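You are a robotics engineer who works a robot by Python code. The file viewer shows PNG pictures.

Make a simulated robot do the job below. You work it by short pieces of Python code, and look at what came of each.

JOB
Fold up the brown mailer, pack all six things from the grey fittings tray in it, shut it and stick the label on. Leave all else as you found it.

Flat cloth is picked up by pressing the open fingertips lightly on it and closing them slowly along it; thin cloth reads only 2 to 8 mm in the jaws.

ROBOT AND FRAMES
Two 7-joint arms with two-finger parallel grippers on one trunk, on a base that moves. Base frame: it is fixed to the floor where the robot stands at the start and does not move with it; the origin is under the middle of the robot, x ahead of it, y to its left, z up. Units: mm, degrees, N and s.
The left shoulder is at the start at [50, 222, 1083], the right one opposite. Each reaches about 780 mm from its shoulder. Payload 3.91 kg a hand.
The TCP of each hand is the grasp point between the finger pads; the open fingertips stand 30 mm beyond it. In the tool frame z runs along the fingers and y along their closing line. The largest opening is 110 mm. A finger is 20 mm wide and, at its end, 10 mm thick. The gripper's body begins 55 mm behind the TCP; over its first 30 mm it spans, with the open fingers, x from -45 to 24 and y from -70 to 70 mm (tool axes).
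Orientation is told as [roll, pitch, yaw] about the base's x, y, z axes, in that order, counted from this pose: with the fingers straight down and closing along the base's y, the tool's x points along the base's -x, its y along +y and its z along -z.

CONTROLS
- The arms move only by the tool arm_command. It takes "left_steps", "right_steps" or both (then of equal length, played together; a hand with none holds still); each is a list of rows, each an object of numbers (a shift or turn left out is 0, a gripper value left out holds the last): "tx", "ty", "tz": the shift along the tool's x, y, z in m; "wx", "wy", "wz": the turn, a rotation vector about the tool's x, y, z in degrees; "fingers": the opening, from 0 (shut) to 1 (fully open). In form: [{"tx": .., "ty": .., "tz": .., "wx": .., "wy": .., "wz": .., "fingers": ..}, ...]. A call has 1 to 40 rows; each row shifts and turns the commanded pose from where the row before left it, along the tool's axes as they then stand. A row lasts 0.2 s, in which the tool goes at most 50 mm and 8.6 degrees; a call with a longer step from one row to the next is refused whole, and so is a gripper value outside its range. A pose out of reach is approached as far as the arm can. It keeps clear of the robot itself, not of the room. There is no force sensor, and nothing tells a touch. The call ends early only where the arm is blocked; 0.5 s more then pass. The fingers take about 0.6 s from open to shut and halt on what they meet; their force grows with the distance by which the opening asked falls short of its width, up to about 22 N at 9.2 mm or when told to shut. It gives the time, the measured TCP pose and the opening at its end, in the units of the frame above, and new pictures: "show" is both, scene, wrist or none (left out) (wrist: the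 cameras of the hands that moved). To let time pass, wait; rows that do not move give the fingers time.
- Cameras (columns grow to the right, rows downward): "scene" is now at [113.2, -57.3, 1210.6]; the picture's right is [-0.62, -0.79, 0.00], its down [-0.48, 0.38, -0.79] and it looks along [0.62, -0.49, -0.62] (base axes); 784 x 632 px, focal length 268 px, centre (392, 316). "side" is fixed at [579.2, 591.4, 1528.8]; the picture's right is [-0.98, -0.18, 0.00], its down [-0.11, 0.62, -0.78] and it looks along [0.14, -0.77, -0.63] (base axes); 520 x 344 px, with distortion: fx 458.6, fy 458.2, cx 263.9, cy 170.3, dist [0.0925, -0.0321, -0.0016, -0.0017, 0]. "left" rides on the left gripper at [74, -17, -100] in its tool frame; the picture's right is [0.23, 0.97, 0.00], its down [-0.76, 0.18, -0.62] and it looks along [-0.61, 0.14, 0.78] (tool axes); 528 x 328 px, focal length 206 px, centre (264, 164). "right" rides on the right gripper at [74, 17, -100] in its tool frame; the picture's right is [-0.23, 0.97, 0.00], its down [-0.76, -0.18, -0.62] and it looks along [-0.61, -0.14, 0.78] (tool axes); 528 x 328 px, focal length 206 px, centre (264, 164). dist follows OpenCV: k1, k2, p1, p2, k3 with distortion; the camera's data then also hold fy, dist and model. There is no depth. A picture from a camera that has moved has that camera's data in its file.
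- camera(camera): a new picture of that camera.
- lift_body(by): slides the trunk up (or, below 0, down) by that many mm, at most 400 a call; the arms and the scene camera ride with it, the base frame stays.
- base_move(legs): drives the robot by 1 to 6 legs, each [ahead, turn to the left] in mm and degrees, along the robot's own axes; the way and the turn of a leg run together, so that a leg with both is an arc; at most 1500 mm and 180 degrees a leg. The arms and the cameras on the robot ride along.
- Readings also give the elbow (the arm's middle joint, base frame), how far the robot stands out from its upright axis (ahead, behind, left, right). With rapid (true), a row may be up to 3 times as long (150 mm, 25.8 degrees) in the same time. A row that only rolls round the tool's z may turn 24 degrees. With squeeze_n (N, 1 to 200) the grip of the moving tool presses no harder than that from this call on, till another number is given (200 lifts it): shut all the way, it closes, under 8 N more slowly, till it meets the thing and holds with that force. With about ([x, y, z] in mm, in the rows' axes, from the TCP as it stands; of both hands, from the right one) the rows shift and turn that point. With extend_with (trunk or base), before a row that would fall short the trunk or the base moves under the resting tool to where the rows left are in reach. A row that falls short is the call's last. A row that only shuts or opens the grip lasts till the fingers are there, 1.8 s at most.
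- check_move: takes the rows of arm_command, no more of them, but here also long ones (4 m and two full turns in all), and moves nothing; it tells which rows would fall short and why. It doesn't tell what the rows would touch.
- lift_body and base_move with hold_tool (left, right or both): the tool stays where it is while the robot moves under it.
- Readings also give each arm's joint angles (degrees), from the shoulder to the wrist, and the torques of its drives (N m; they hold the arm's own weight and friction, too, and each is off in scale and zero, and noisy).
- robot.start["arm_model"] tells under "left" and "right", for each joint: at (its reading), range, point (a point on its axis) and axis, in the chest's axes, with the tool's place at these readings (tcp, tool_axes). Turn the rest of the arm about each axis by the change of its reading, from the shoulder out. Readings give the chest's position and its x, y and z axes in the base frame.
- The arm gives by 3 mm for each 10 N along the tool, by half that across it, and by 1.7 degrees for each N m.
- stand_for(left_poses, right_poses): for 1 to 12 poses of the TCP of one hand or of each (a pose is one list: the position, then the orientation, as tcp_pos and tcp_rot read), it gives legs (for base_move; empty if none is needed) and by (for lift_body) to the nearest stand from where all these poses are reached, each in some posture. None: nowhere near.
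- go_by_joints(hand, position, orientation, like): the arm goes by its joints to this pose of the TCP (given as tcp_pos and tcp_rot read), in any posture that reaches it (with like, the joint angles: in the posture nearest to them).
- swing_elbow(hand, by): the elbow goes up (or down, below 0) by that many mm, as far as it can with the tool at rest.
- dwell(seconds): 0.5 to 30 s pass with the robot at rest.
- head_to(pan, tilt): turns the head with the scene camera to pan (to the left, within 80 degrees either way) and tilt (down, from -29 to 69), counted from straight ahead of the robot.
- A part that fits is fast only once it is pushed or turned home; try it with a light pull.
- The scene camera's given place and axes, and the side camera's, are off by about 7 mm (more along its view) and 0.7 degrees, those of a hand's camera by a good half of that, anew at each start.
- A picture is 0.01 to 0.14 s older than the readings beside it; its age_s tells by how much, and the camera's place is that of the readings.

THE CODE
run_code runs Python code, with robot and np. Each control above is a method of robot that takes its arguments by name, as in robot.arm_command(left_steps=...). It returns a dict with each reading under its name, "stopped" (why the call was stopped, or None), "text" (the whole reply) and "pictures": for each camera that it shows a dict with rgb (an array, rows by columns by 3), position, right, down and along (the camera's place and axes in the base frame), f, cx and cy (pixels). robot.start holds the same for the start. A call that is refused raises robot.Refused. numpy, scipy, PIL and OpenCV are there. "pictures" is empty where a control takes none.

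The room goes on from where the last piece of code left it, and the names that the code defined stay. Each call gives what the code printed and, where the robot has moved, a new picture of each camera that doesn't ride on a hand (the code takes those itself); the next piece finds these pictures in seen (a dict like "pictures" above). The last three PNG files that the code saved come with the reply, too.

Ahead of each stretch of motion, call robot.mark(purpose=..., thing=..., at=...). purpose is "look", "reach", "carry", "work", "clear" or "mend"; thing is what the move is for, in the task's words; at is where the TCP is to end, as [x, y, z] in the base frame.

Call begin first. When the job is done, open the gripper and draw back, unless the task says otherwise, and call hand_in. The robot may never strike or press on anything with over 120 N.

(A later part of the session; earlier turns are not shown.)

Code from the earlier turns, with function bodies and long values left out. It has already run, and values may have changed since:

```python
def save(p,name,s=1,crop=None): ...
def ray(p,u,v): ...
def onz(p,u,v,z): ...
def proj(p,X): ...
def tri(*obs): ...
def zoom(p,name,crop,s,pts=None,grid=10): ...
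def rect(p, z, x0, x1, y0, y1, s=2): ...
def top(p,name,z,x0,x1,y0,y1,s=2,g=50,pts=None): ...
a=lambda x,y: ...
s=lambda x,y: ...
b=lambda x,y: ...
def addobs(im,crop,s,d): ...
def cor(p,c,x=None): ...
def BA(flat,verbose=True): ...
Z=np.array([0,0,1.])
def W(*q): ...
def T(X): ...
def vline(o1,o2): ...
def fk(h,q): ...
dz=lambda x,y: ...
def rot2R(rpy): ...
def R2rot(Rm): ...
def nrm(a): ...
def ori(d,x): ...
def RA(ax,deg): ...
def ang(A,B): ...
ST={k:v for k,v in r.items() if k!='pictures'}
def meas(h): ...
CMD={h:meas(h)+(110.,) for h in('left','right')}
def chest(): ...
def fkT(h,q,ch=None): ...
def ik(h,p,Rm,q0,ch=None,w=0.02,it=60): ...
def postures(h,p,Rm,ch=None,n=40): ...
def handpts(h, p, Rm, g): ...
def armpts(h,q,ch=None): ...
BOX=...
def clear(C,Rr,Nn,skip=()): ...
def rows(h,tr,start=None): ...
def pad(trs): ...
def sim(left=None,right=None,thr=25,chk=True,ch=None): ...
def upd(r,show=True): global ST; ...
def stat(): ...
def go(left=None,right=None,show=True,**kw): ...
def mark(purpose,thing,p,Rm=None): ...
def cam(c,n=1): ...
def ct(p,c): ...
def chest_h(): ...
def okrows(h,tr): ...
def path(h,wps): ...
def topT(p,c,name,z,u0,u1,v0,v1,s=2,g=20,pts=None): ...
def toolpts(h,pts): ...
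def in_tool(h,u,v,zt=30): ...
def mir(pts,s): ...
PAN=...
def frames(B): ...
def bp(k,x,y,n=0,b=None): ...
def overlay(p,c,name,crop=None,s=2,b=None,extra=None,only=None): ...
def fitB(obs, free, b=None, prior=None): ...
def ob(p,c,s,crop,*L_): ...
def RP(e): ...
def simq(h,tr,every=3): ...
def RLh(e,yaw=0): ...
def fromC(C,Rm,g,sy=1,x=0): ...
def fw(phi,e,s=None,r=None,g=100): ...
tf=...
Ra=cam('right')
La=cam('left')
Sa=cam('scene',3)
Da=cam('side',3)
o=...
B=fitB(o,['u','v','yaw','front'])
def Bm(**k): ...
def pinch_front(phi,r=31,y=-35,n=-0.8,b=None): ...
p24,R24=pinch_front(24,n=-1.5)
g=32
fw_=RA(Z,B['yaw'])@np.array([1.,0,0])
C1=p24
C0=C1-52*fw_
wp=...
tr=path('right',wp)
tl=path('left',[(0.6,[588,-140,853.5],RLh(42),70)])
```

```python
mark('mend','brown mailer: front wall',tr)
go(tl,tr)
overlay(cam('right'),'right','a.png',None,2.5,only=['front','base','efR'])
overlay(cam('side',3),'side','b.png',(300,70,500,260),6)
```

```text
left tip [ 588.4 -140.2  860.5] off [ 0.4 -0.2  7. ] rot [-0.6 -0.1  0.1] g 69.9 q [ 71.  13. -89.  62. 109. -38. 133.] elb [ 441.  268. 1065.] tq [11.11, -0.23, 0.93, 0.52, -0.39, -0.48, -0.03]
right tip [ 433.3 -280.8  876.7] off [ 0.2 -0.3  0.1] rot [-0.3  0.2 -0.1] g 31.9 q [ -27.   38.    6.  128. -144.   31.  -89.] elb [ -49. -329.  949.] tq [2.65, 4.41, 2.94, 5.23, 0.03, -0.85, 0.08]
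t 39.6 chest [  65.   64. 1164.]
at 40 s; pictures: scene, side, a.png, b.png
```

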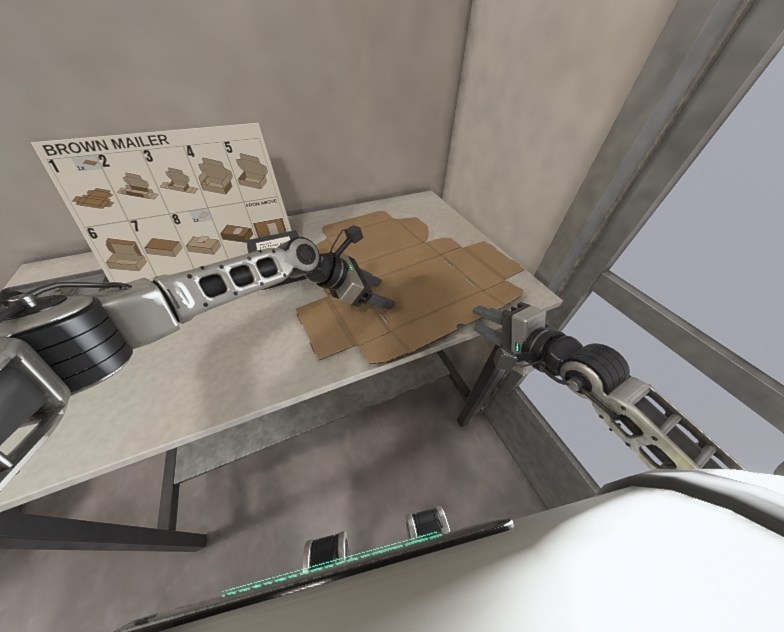

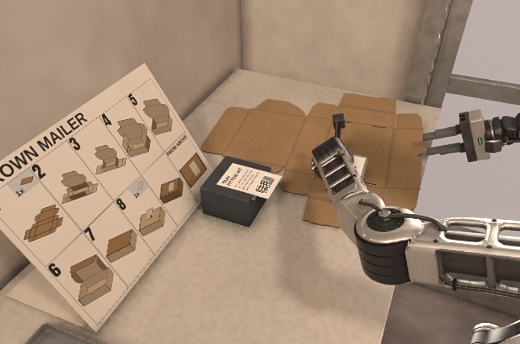

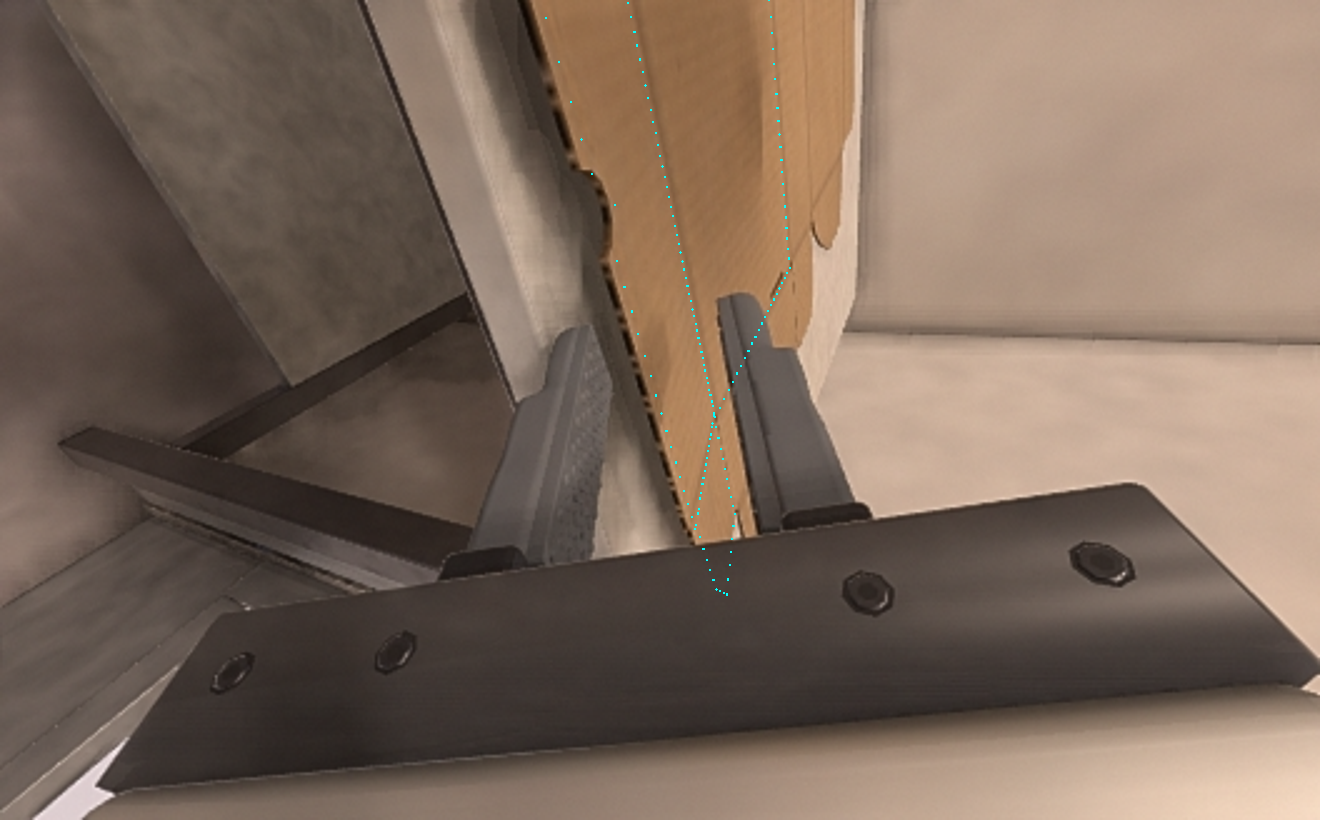

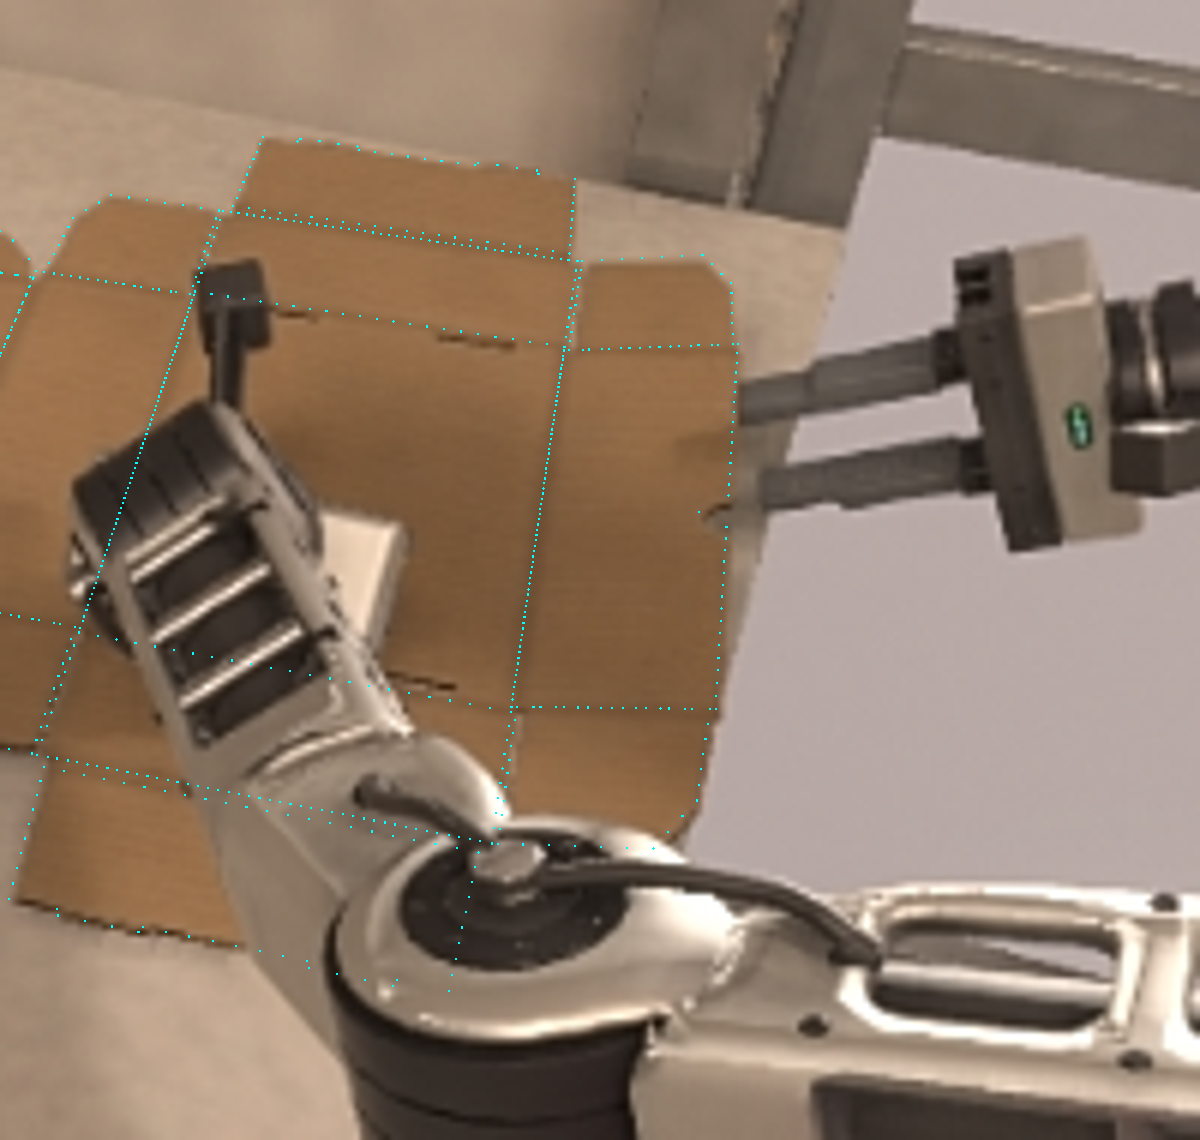

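```python
def dF(h,dtau,q=None):
    pp,RR,pts,ax=fkT(h,ST[h+'_joint angles'] if q is None else q);J=np.cross(ax,pp-pts)/1000;w=1/np.array([.4,.4,.3,.3,.05,.05,.05])
    return -np.linalg.lstsq(J*w[:,None],np.array(dtau)*w,rcond=None)[0]
print('dF left 3.5->7mm',dF('left',np.array([11.11,-0.23,0.93,0.52,-0.39,-0.48,-0.03])-[13.51,-0.26,3.12,1.09,0.01,-0.1,-0.01]))
Cm=C0+22*fw_;Cm[2]=861.0
pc,Rc=pinch_front(24)
tr=path('right',[(0.6,fromC(Cm,R24,g,-1),R24,g),(0.8,fromC(C1,R24,g,-1),R24,g)])
mark('reach','brown mailer: front wall',tr)
go(right=tr)
overlay(cam('right'),'right','a.png',None,2.5,b=Bm(front=24),only=['front','base','efR'])
```

```text
dF left 3.5->7mm [-0.71  1.63  5.82]
left tip [ 588.4 -140.3  860.6] off [ 0.4 -0.3  7.1] rot [-0.6 -0.1  0.1] g 69.9 q [ 71.  13. -89.  62. 109. -38. 133.] elb [ 440.  265. 1070.] tq [11.41, -0.13, 1.34, 0.52, -0.38, -0.6, -0.01]
right tip [ 483.7 -273.8  879.2] off [-1.1  0.5  0.8] rot [-0.3  0.3 -0.1] g 32.4 q [ -14.   35.   -1.  122. -147.   37.  -88.] elb [   2. -326.  923.] tq [5.62, 4.16, 2.97, 6.03, 0.1, -1.42, 0.08]
t 41.4 chest [  65.   64. 1164.]
at 41 s; pictures: scene, side, a.png
```

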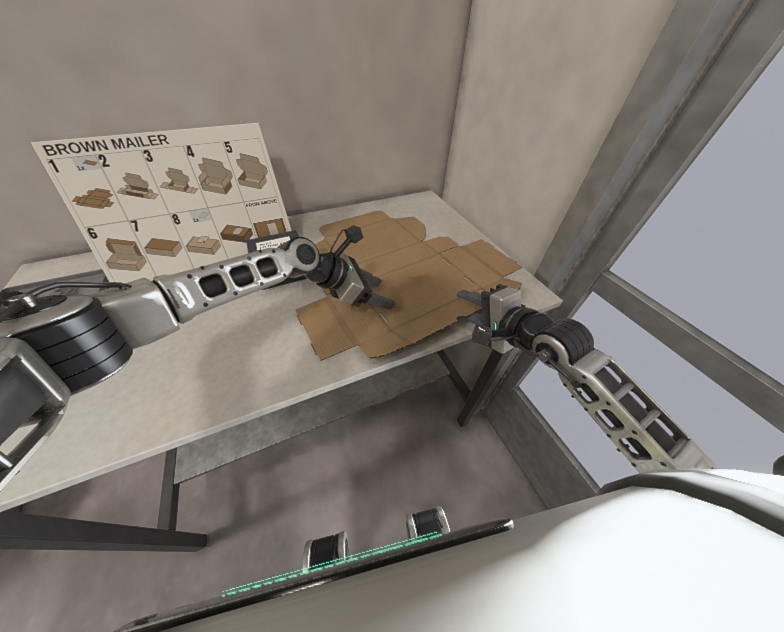

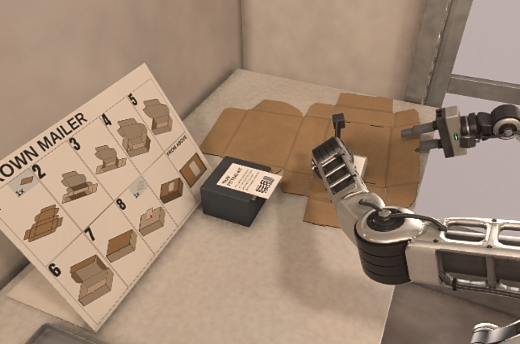

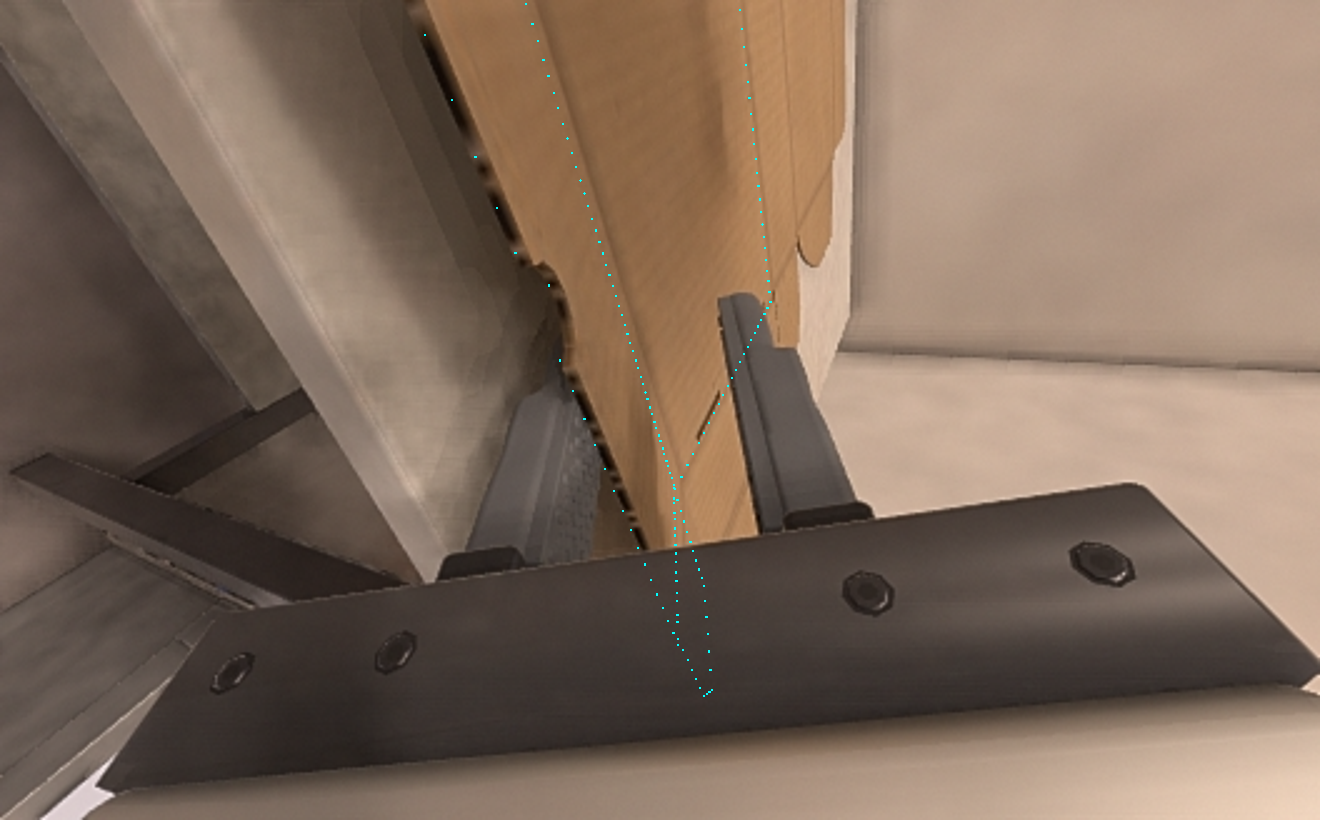

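```python
B['front']=24
La=cam('left');Sa=cam('scene',3)
overlay(La,'left','a.png',None,2.5)
overlay(Sa,'scene','c.png',(260,190,590,400),4.5)
```

```text
at 41 s; pictures: a.png, c.png
```

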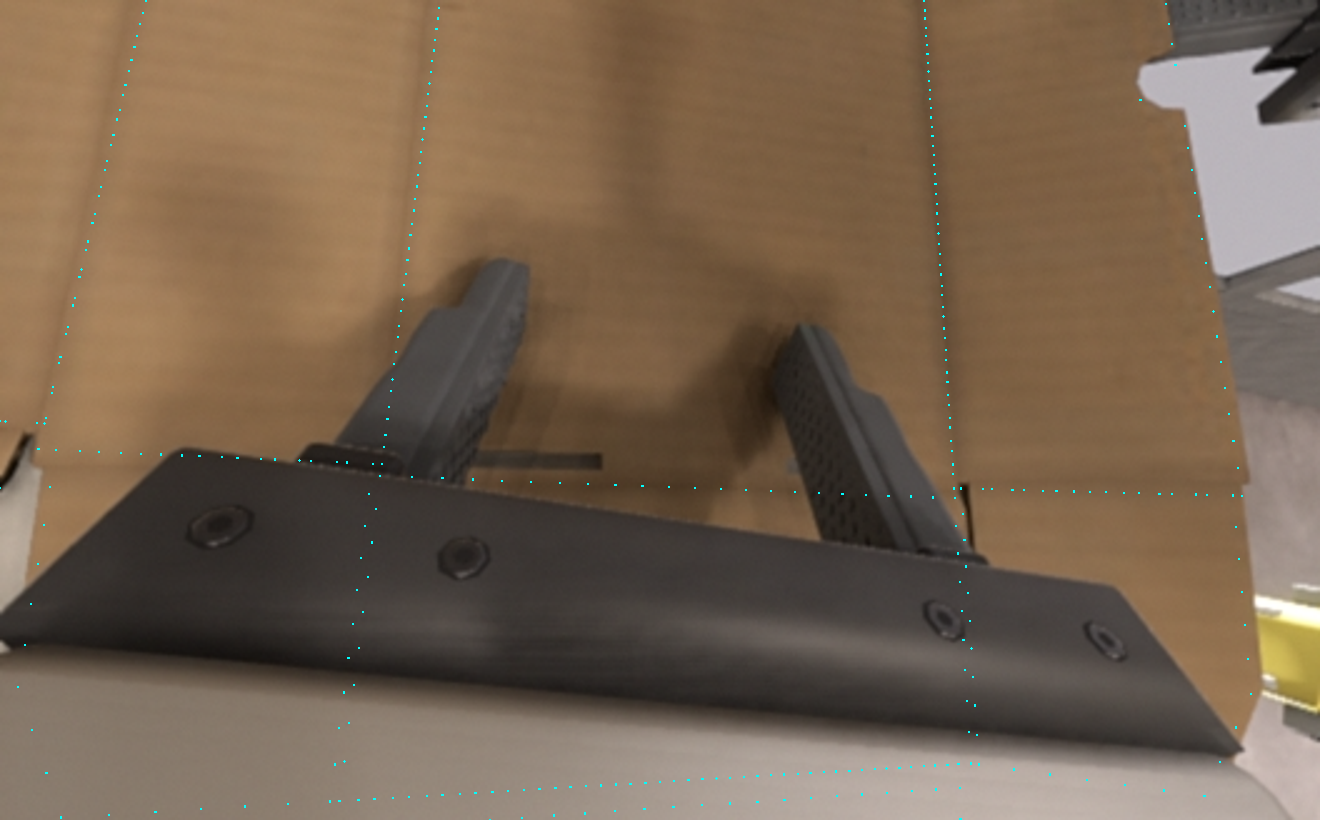

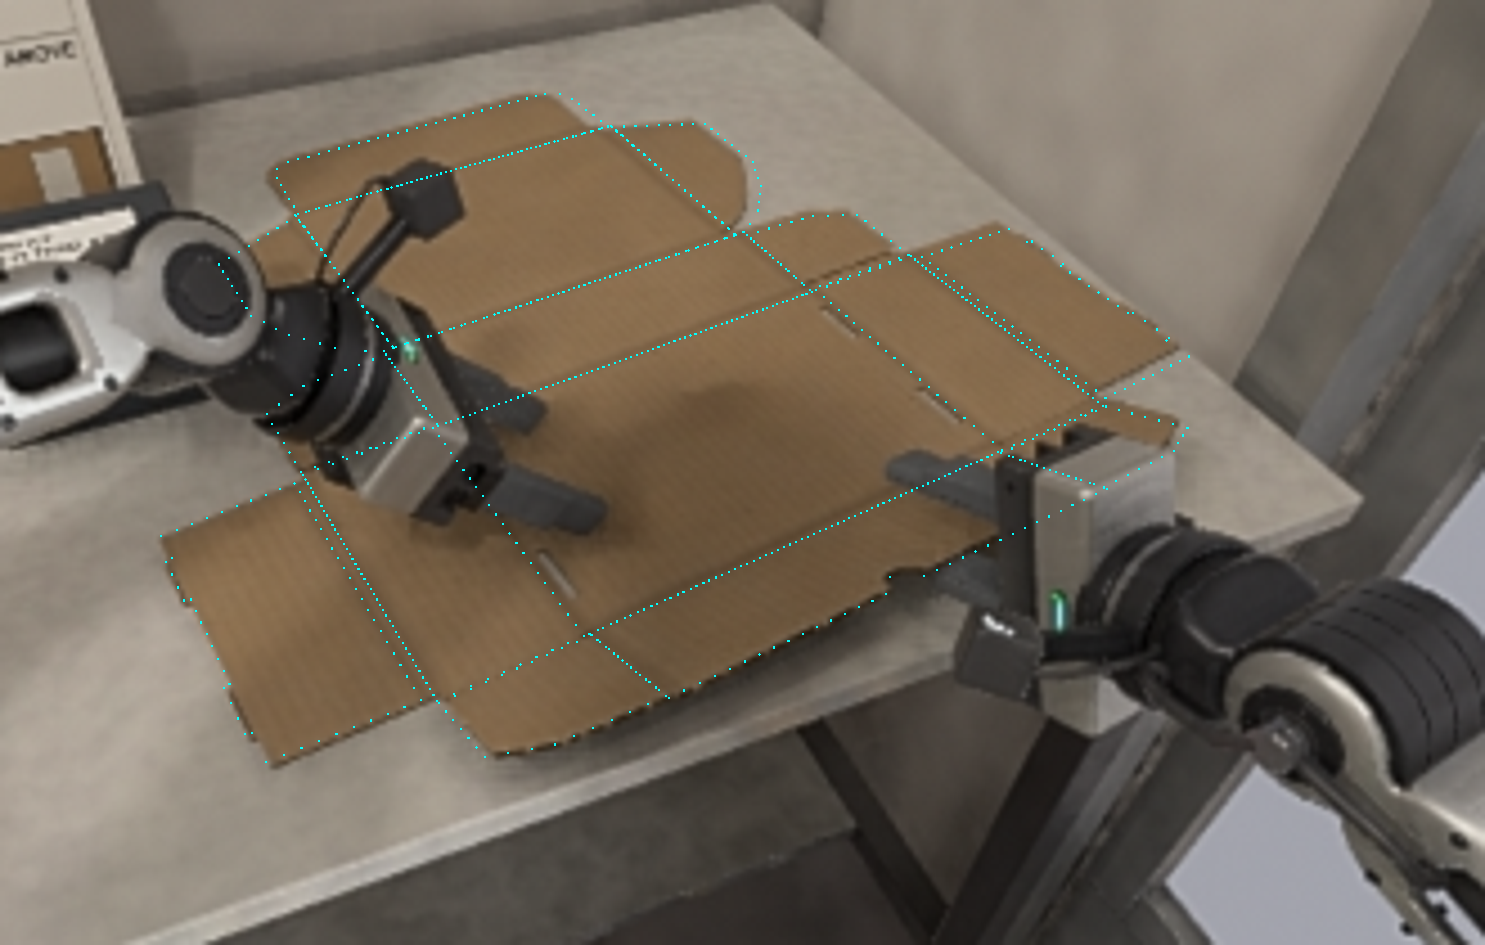

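```python
o=ob(La,'left',2.5,(0,0),(964,484,'base',-83,125),(1249,484,'front',-153.5,125),(1186,110,'front',-153.5,11),(30,432,'back',155.5,120),(601,462,'base',26,122))
o+=ob(Sa,'scene',4.5,(260,190),(272,767,'inL',-75,278),(162,539,'inL',75,278),(495,756,'efL',-136,202),(1178,346,'inR',-75,-278),(997,224,'inR',75,-278),(692,122,'dR',284,-180))
B=fitB(o,['u','v','yaw','front'])
from matplotlib.path import Path as MP
def pdist(C,k,F):
    Rm,t=F[k];l=(C-t)@Rm;o=np.array(PAN[k][3],float);a=o;b=np.roll(o,-1,0);d=b-a
    tt=np.clip(((l[:,None,:2]-a)*d).sum(2)/(d*d).sum(1),0,1);de=np.linalg.norm(l[:,None,:2]-(a+tt[...,None]*d),axis=2).min(1)
    de[MP(o).contains_points(l[:,:2])]=0
    return np.hypot(de,l[:,2])
def boxclear(h,tr,bs=None,thr=12,skip=()):
    out={}
    for i,(p,Rm,g) in enumerate(tr):
        b=B if bs is None else (bs if isinstance(bs,dict) else bs[min(i,len(bs)-1)]);F=frames(b);C,Rr,Nn=handpts(h,p,Rm,g)
        for k in PAN:
            if k in skip:continue
            d=pdist(C,k,F)-Rr
            for j in np.where(d<thr)[0]:
                if d[j]<out.get((k,Nn[j]),(1e9,))[0]:out[(k,Nn[j])]=(round(float(d[j]),1),i)
    print(h,'vs box',out)
for a in(95,110,120,130):boxclear('left',[CMD['left']],Bm(front=a),skip=['base'])
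```

```text
{'u': 586.9, 'v': -227.3, 'yaw': 7.8, 'front': 26.6} res [3.6 0.2 0.6 3.4 0.1 0.6 0.2 1.2 0.8 0.7 0.8]
Traceback (most recent call last):
  File "code29", line 5, in <module>
    from matplotlib.path import Path as MP
ModuleNotFoundError: No module named 'matplotlib'
at 41 s; pictures: none, as the robot has not moved
```

```python
def pdist(C,k,F):
    Rm,t=F[k];l=(C-t)@Rm;o=np.array(PAN[k][3],float);a=o;b=np.roll(o,-1,0);d=b-a
    tt=np.clip(((l[:,None,:2]-a)*d).sum(2)/(d*d).sum(1),0,1);de=np.linalg.norm(l[:,None,:2]-(a+tt[...,None]*d),axis=2).min(1)
    y=l[:,None,1];cr=((a[:,1]>y)!=(b[:,1]>y))&(l[:,None,0]<a[:,0]+(y-a[:,1])*d[:,0]/np.where(d[:,1]==0,1e-9,d[:,1]))
    de[cr.sum(1)%2==1]=0
    return np.hypot(de,l[:,2])
def boxclear(h,tr,bs=None,thr=12,skip=()):
    out={}
    for i,(p,Rm,g) in enumerate(tr):
        b=B if bs is None else (bs if isinstance(bs,dict) else bs[min(i,len(bs)-1)]);F=frames(b);C,Rr,Nn=handpts(h,p,Rm,g)
        for k in PAN:
            if k in skip:continue
            d=pdist(C,k,F)-Rr
            for j in np.where(d<thr)[0]:
                if d[j]<out.get((k,Nn[j]),(1e9,))[0]:out[(k,Nn[j])]=(round(float(d[j]),1),i)
    print(h,'vs box',out)
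for a in(95,110,120,130):boxclear('left',[CMD['left']],Bm(front=a),skip=['base'])
Rm,t=frames(B)['front'];print('pad tip in wall frame',Rm.T@(C1-t))
rr=33
tr=path('right',[(0.8,*pinch_front(26,rr),0),(0.4,None,None,0)])
sv=CMD['right'];CMD['right']=tr[-1]
tf=path('right',[(0.5,*pinch_front(a,rr)) for a in(40,55,70,85,100)]);CMD['right']=sv
simq('right',tr+tf);sim(right=tr+tf)
```

```text
left vs box {}
left vs box {}
left vs box {('efL', 'body'): (2.4, 0)}
left vs box {('efL', 'body'): (-3.7, 0)}
pad tip in wall frame [-115.73  -32.64   -4.32]
0 [ 484. -275.  876.] [ -13.   36.   -1.  121. -146.   36.  -89.] elb [   1. -328.  924.] 0.0
3 [ 481. -277.  866.] [ -14.   37.   -2.  120. -144.   36.  -89.] elb [  -0. -334.  929.] 0.0
6 [ 482. -277.  868.] [ -11.   38.   -2.  121. -144.   43.  -87.] elb [  10. -339.  930.] 0.0
9 [ 488. -276.  877.] [   7.   41.  -10.  120. -140.   71.  -81.] elb [  79. -363.  942.] 0.0
12 [ 496. -275.  882.] [  26.   39.  -20.  111. -135.   93.  -79.] elb [ 155. -365.  960.] 0.0
15 [ 505. -274.  885.] [  42.   32.  -29.   94. -133.  109.  -80.] elb [ 224. -348.  986.] 0.0
18 [ 515. -272.  885.] [  59.   28.  -46.   72. -124.  115.  -80.] elb [ 280. -335. 1038.] 0.0
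n 19 near {('right', 'table', 'finger'): (np.float64(5.9), 1)} hands (np.float64(56.3), 'cam', 'cam', 18)
right q [  59.   28.  -46.   72. -124.  115.  -80.] elbow [ 280. -335. 1038.] max step 8 7.1
every row is in reach
at 41 s; pictures: scene, side
```

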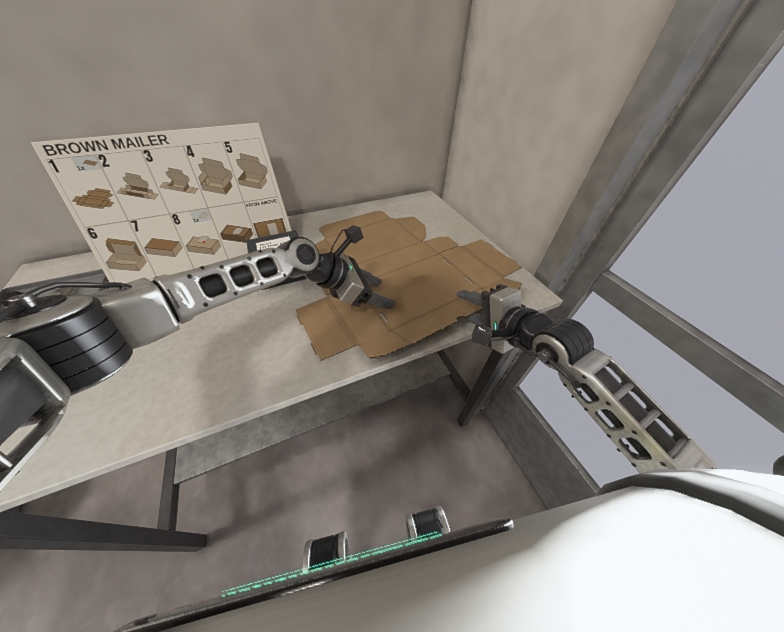

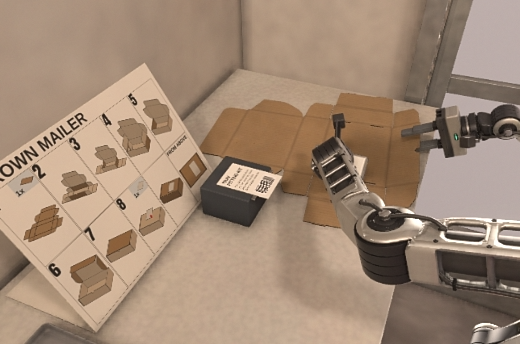

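```python
mark('work','brown mailer: front wall',tf)
go(right=tr)
tf=path('right',[(0.5,*pinch_front(a,rr)) for a in(40,55,70,85,100)])
go(right=tf)
B['front']=100
La=cam('left');Sa=cam('scene',3)
overlay(La,'left','a.png',None,2.5)
overlay(cam('right'),'right','b.png',None,2.5)
overlay(Sa,'scene','c.png',(260,190,590,400),4.5)
```

```text
left tip [ 588.5 -139.9  860.5] off [0.5 0.1 7. ] rot [-0.6 -0.1  0.1] g 69.9 q [ 71.  13. -89.  62. 109. -38. 133.] elb [ 440.  265. 1070.] tq [11.51, -0.04, 1.2, 0.62, -0.36, -0.5, -0.07]
right tip [ 481.6 -276.3  868.2] off [0.9 0.8 1.9] rot [-0.3 -0.5 -0.1] g 2.7 q [ -14.   37.   -2.  120. -145.   35.  -89.] elb [   1. -332.  925.] tq [3.52, 5.09, 3.56, 4.24, 0.09, -0.77, 0.03]
t 42.7 chest [  65.   65. 1164.]
left tip [ 588.5 -139.9  860.5] off [0.5 0.1 7. ] rot [-0.7 -0.1  0.2] g 69.9 q [ 71.  13. -89.  62. 109. -38. 133.] elb [ 441.  261. 1066.] tq [11.18, 0.33, 1.75, 1.05, -0.28, -0.56, -0.03]
right tip [ 518.1 -271.4  888.7] off [2.8 1.1 3.5] rot [-0.1 -0.9  0.3] g 2.7 q [  62.   30.  -51.   73. -119.  112.  -78.] elb [ 279. -345. 1049.] tq [10.71, 3.54, 2.5, 1.48, -0.03, 1.43, 0.25]
t 45.6 chest [  65.   65. 1164.]
at 46 s; pictures: scene, side, a.png, b.png, c.png
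```

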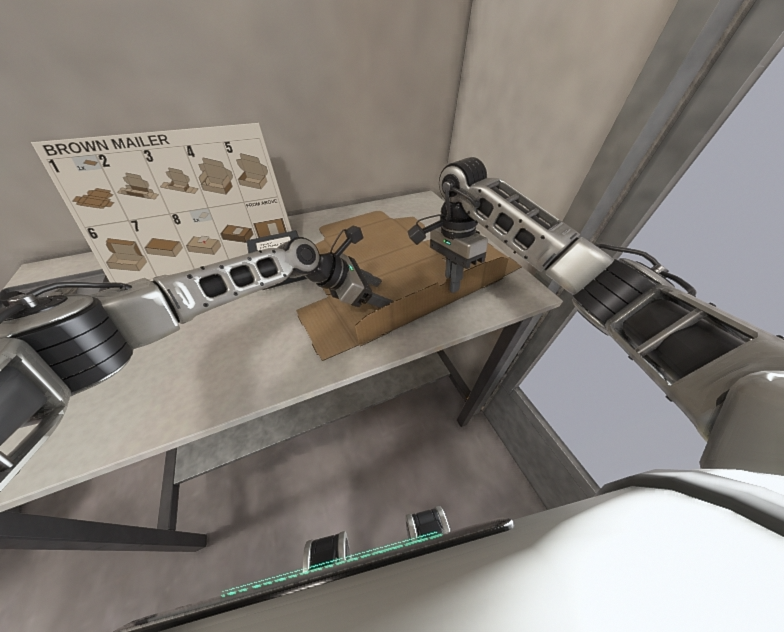

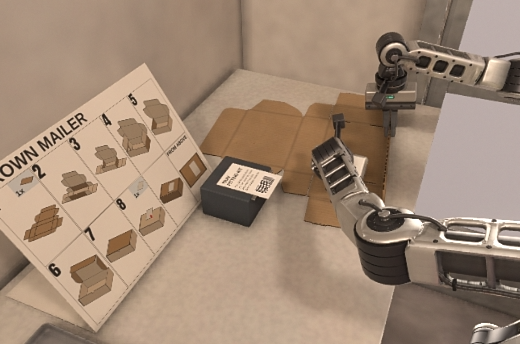

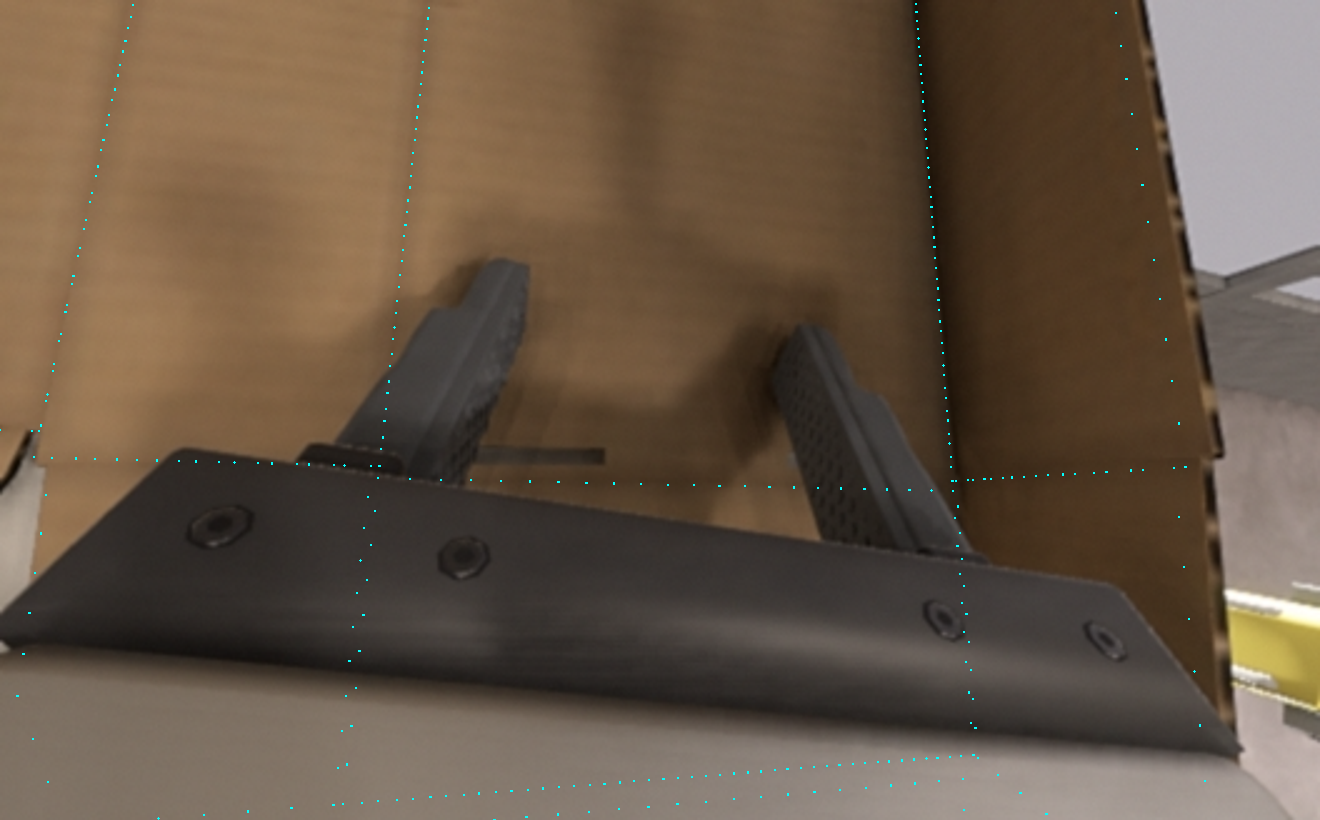

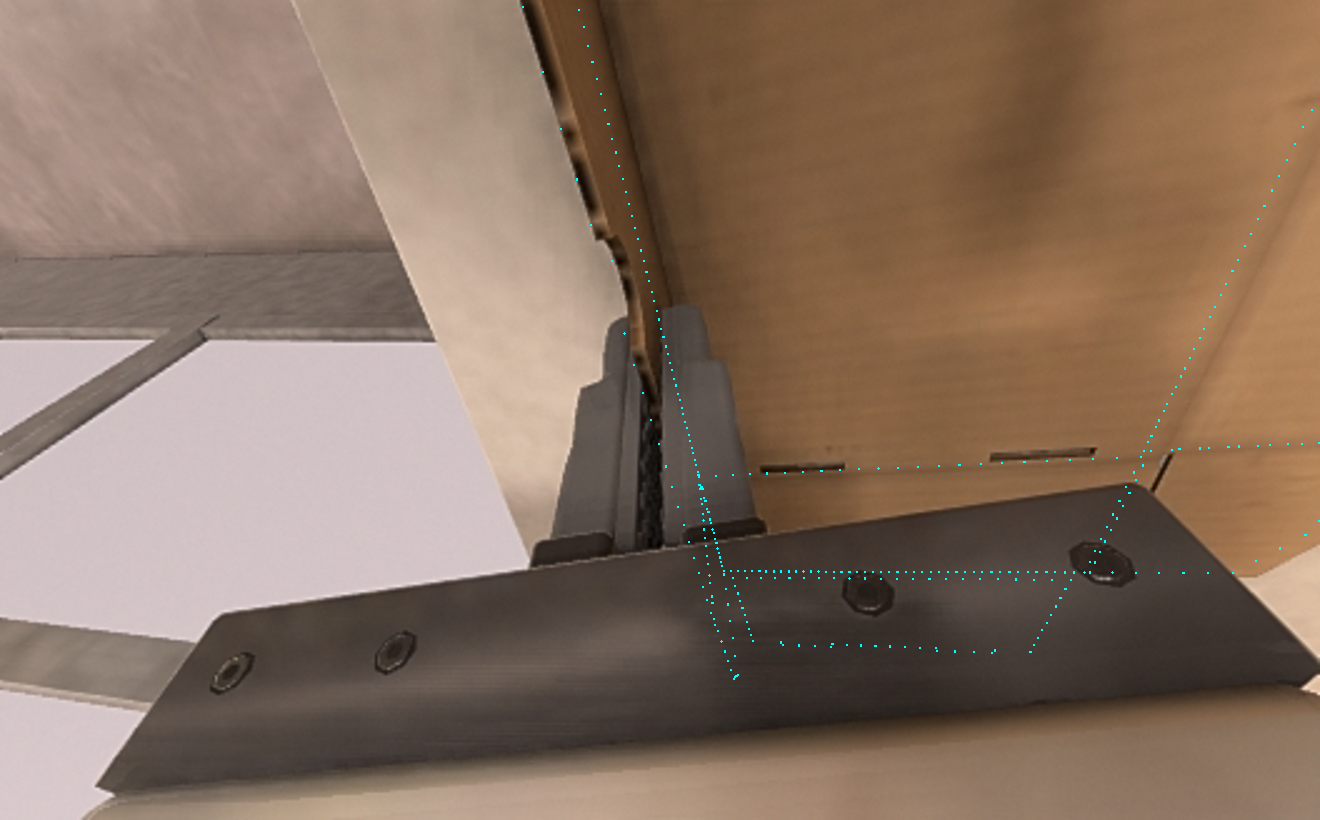

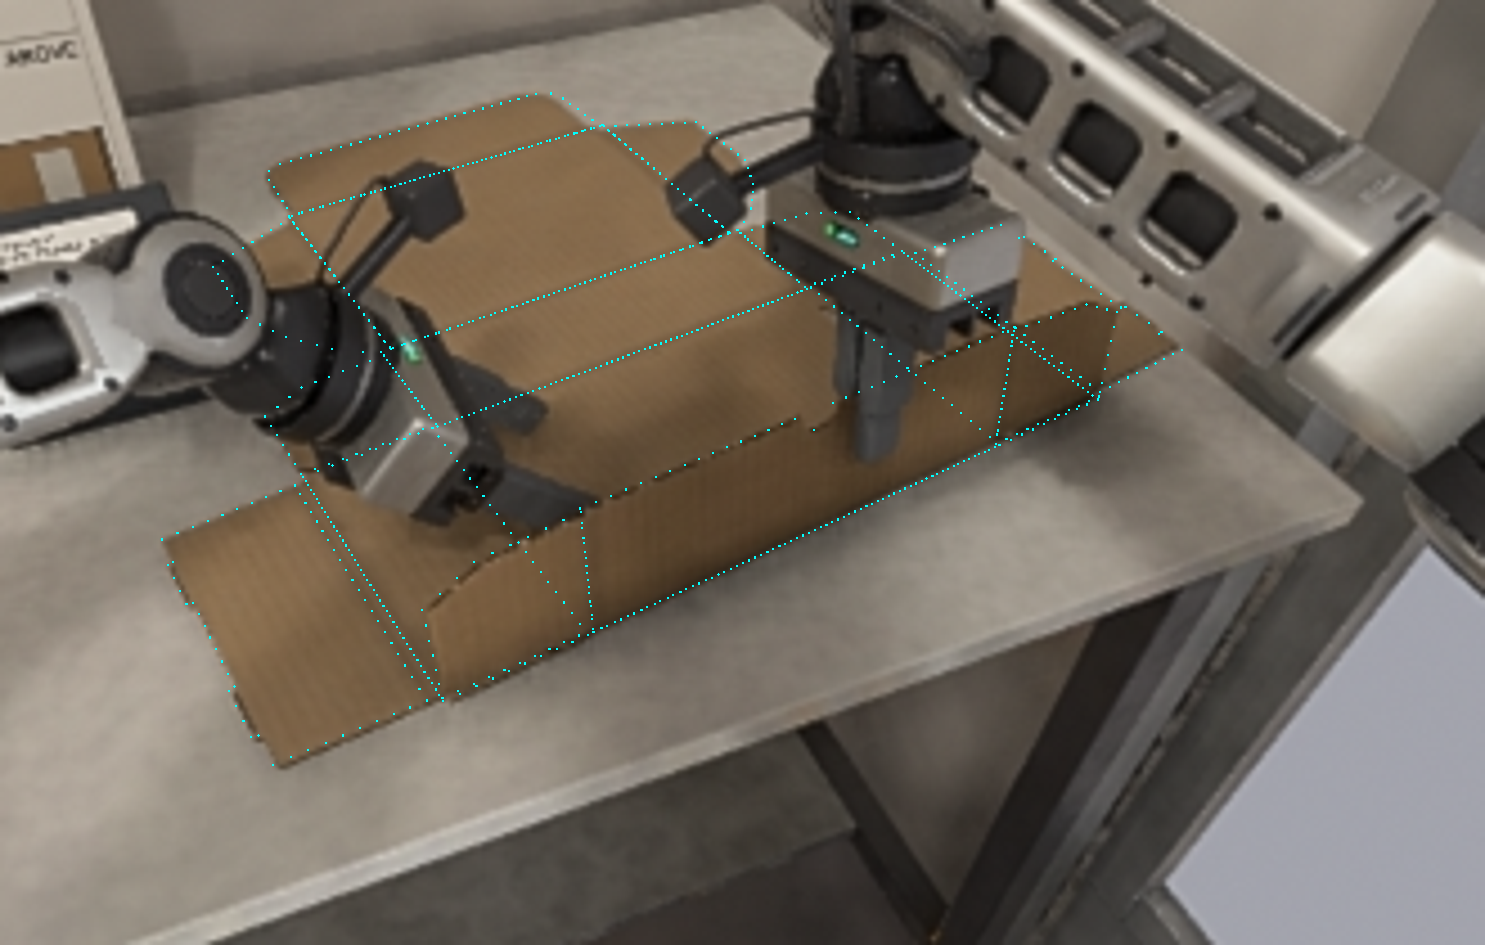

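```python
ZT=850.0;BOX['table']=([417,-516,ZT-25],[1050,674,ZT])
B['z']=852.5
# hinge as the hand really holds it
pm,Rm_=meas('right');Rw,tw=frames(B)['front'];print('tip in wall frame',Rw.T@(pm-tw))
B1=Bm(u=470.,v=-230.,front=75.)
def RLs(e,yaw): return RA(Z,yaw)@ori([0,-np.cos(np.radians(e)),-np.sin(np.radians(e))],[-1,0,0])
Bt={**B1,'pitch':17.,'back':-5.,'lid':-2.,'front':58.}
def keepcrease(b,ref,dz=0):
    b=dict(b);d=bp('base',-82,0,b=ref)+[0,0,dz]-bp('base',-82,0,b=b);b['u']+=d[0];b['v']+=d[1];b['z']+=d[2];return b
Bt=keepcrease(Bt,B1,3)
print('lid pt',bp('lid',182,105,b=Bt),'flap edge',bp('dL',182,156,b=Bt),'ear',bp('ebL',149,176,b=Bt),'side',bp('inL',75,278,b=Bt))
tin=bp('lid',182,105,b=Bt);tin[2]=885
for e in(20,25,30):
  for yw in(8,14):
    print(e,yw);boxclear('left',[(tin,RLs(e,yw),0)],Bt,thr=20);print({k:round(v) for k,v in clear(*handpts('left',tin,RLs(e,yw),0)).items() if v<25})
```

```text
tip in wall frame [-118.99  -34.33    1.42]
lid pt [ 626.95 -102.49  923.33] flap edge [620.02 -51.96 923.33] ear [585.15 -36.56 917.38] side [499.73  54.68 901.4 ]
20 8
left vs box {('ebL', 'body'): (14.3, 0), ('dL', 'finger'): (8.8, 0), ('dL', 'body'): (1.4, 0)}
{('table', 'body'): 1}
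20 14
left vs box {('ebL', 'finger'): (14.6, 0), ('ebL', 'body'): (5.2, 0), ('ebL', 'flange'): (19.0, 0), ('dL', 'finger'): (8.7, 0), ('dL', 'body'): (7.8, 0)}
{('table', 'body'): 1}
25 8
left vs box {('lid', 'finger'): (19.2, 0), ('ebL', 'body'): (14.4, 0), ('dL', 'finger'): (4.0, 0), ('dL', 'body'): (4.0, 0)}
{('table', 'body'): 11}
25 14
left vs box {('lid', 'finger'): (18.8, 0), ('ebL', 'finger'): (14.9, 0), ('ebL', 'body'): (6.4, 0), ('dL', 'finger'): (3.6, 0), ('dL', 'body'): (8.5, 0)}
{('table', 'body'): 11}
30 8
left vs box {('lid', 'finger'): (17.2, 0), ('ebL', 'body'): (15.7, 0), ('dL', 'finger'): (-1.1, 0), ('dL', 'body'): (-0.2, 0)}
{('table', 'body'): 21}
30 14
left vs box {('back', 'finger'): (18.0, 0), ('lid', 'finger'): (16.3, 0), ('ebL', 'finger'): (15.0, 0), ('ebL', 'body'): (6.2, 0), ('dL', 'finger'): (-1.1, 0), ('dL', 'body'): (6.5, 0)}
{('table', 'body'): 21}
at 46 s; pictures: none, as the robot has not moved
```

```python
rr=35.5
pA,RA_=pinch_front(78,rr,n=0.5,b=B1)
b2=keepcrease({**B1,'pitch':0},B1,3)
pB,RB_=pinch_front(45,rr,n=0.5,b=b2)
tr=path('right',[(0.8,*pinch_front(97,rr,n=0.5)),(2.0,pA,RA_),(1.4,pB,RB_)])
RLp=RLs(22,11)
pre=tin-105*RLp[:,2]*[1,1,0];pre[2]=900
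tl=path('left',[(0.7,[588,-125,885],RLh(42),60),(3.2,pre,RLp,0)])
print(pre);simq('right',tr,4);simq('left',tl,4);sim(tl,tr)
bs=[{**B,'u':B['u']+(p[0]-tr[3][0][0])} for p,_,_ in tr[:14]]+[Bt]
boxclear('left',tl,bs,skip=['base'])
```

```text
[608.38  -6.92 900.  ]
0 [ 515. -272.  886.] [  61.   30.  -51.   72. -119.  112.  -78.] elb [ 279. -343. 1048.] 0.0
4 [ 512. -273.  888.] [  59.   33.  -48.   78. -120.  111.  -77.] elb [ 266. -352. 1041.] 0.0
8 [ 456. -274.  888.] [  47.   44.  -42.  101. -118.  109.  -70.] elb [ 204. -389. 1023.] 0.0
12 [ 394. -276.  887.] [  30.   58.  -32.  123. -116.   98.  -64.] elb [ 119. -425. 1031.] 0.0
16 [ 376. -278.  885.] [   4.   78.  -20.  136. -124.   65.  -57.] elb [  37. -452. 1098.] 0.0
20 [ 369. -279.  881.] [  44.   95.  -82.  140. -164.   33.  -24.] elb [  11. -455. 1170.] 0.0
0 [ 588. -138.  861.] [ 72.  13. -90.  63. 109. -39. 134.] elb [ 441.  266. 1071.] 0.0
4 [ 588. -117.  888.] [ 74.  18. -90.  70. 108. -39. 136.] elb [ 445.  293. 1087.] 0.0
8 [593. -85. 894.] [ 73.  26. -90.  79. 103. -34. 123.] elb [ 439.  334. 1085.] 0.0
12 [600. -48. 898.] [ 67.  35. -85.  87. 101. -27.  90.] elb [ 418.  379. 1066.] 0.0
16 [606. -18. 900.] [ 55.  39. -71.  87. 110. -28.  46.] elb [ 390.  404. 1030.] 0.0
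19 [608.  -7. 900.] [ 50.  39. -65.  86. 115. -31.  29.] elb [ 379.  407. 1016.] 0.0
n 21 near {('left', 'table', 'finger'): (np.float64(5.3), 0), ('left', 'table', 'body'): (np.float64(19.9), 18)} hands (np.float64(58.4), 'cam', 'cam', 0)
left q [ 50.  39. -65.  86. 115. -31.  29.] elbow [ 379.  407. 1016.] max step 12 7.9
right q [  44.   95.  -82.  140. -164.   33.  -24.] elbow [  11. -455. 1170.] max step 19 6.2
every row is in reach
left vs box {}
at 46 s; pictures: scene, side
```

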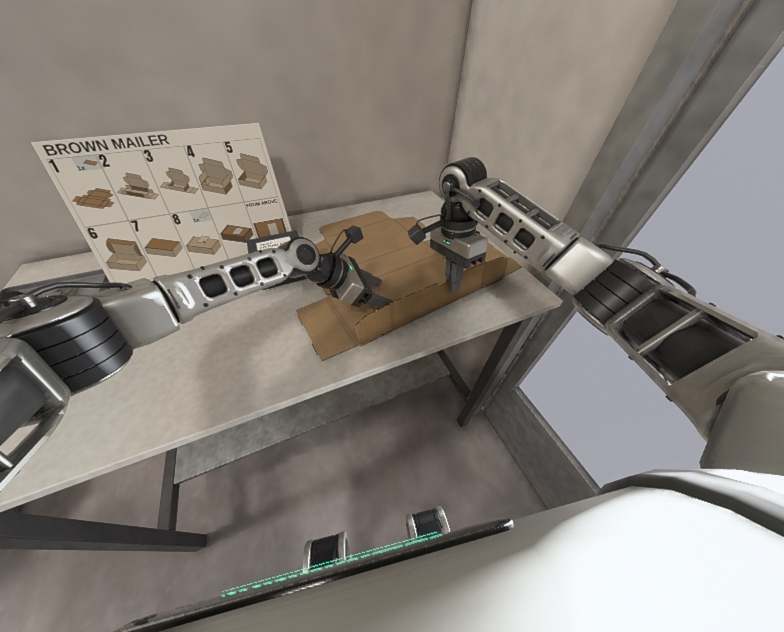

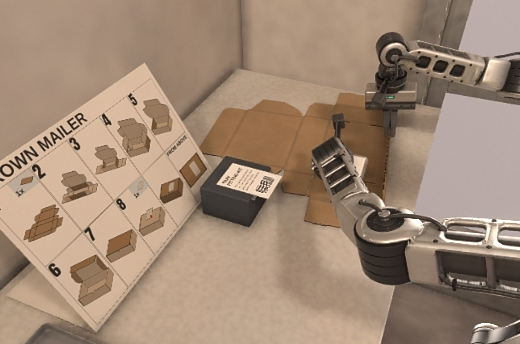

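```python
pB,RB_=pinch_front(52,rr,n=0.5,b=b2)
tr=path('right',[(0.8,*pinch_front(97,rr,n=0.5)),(2.2,pA,RA_),(1.2,pB,RB_)])
mark('carry','brown mailer',tr)
go(tl,tr)
B=dict(Bt)
Sa=cam('scene',3);Da=cam('side',3);La=cam('left')
overlay(La,'left','a.png',None,2.5)
overlay(Da,'side','b.png',(220,70,500,280),5)
overlay(Sa,'scene','c.png',(260,190,590,420),4.5)
```

```text
left tip [609.   -6.9 901.6] off [0.6 0.  1.6] rot [-0.1 -0.1  0.1] g 0.0 q [ 49.  39. -64.  86. 113. -32.  30.] elb [ 383.  407. 1014.] tq [13.73, 1.35, 4.97, 3.8, 0.49, 0.44, 0.1]
right tip [ 373.4 -278.5  883.7] off [ 1.1  0.2 -0.1] rot [-0.1  0.2 -0.2] g 2.8 q [  30.   92.  -60.  140. -143.   41.  -38.] elb [  26. -457. 1163.] tq [4.17, 6.93, 3.7, 1.8, -0.26, -0.59, -0.03]
t 50.4 chest [  65.   64. 1163.]
at 50 s; pictures: scene, side, a.png, b.png, c.png
```

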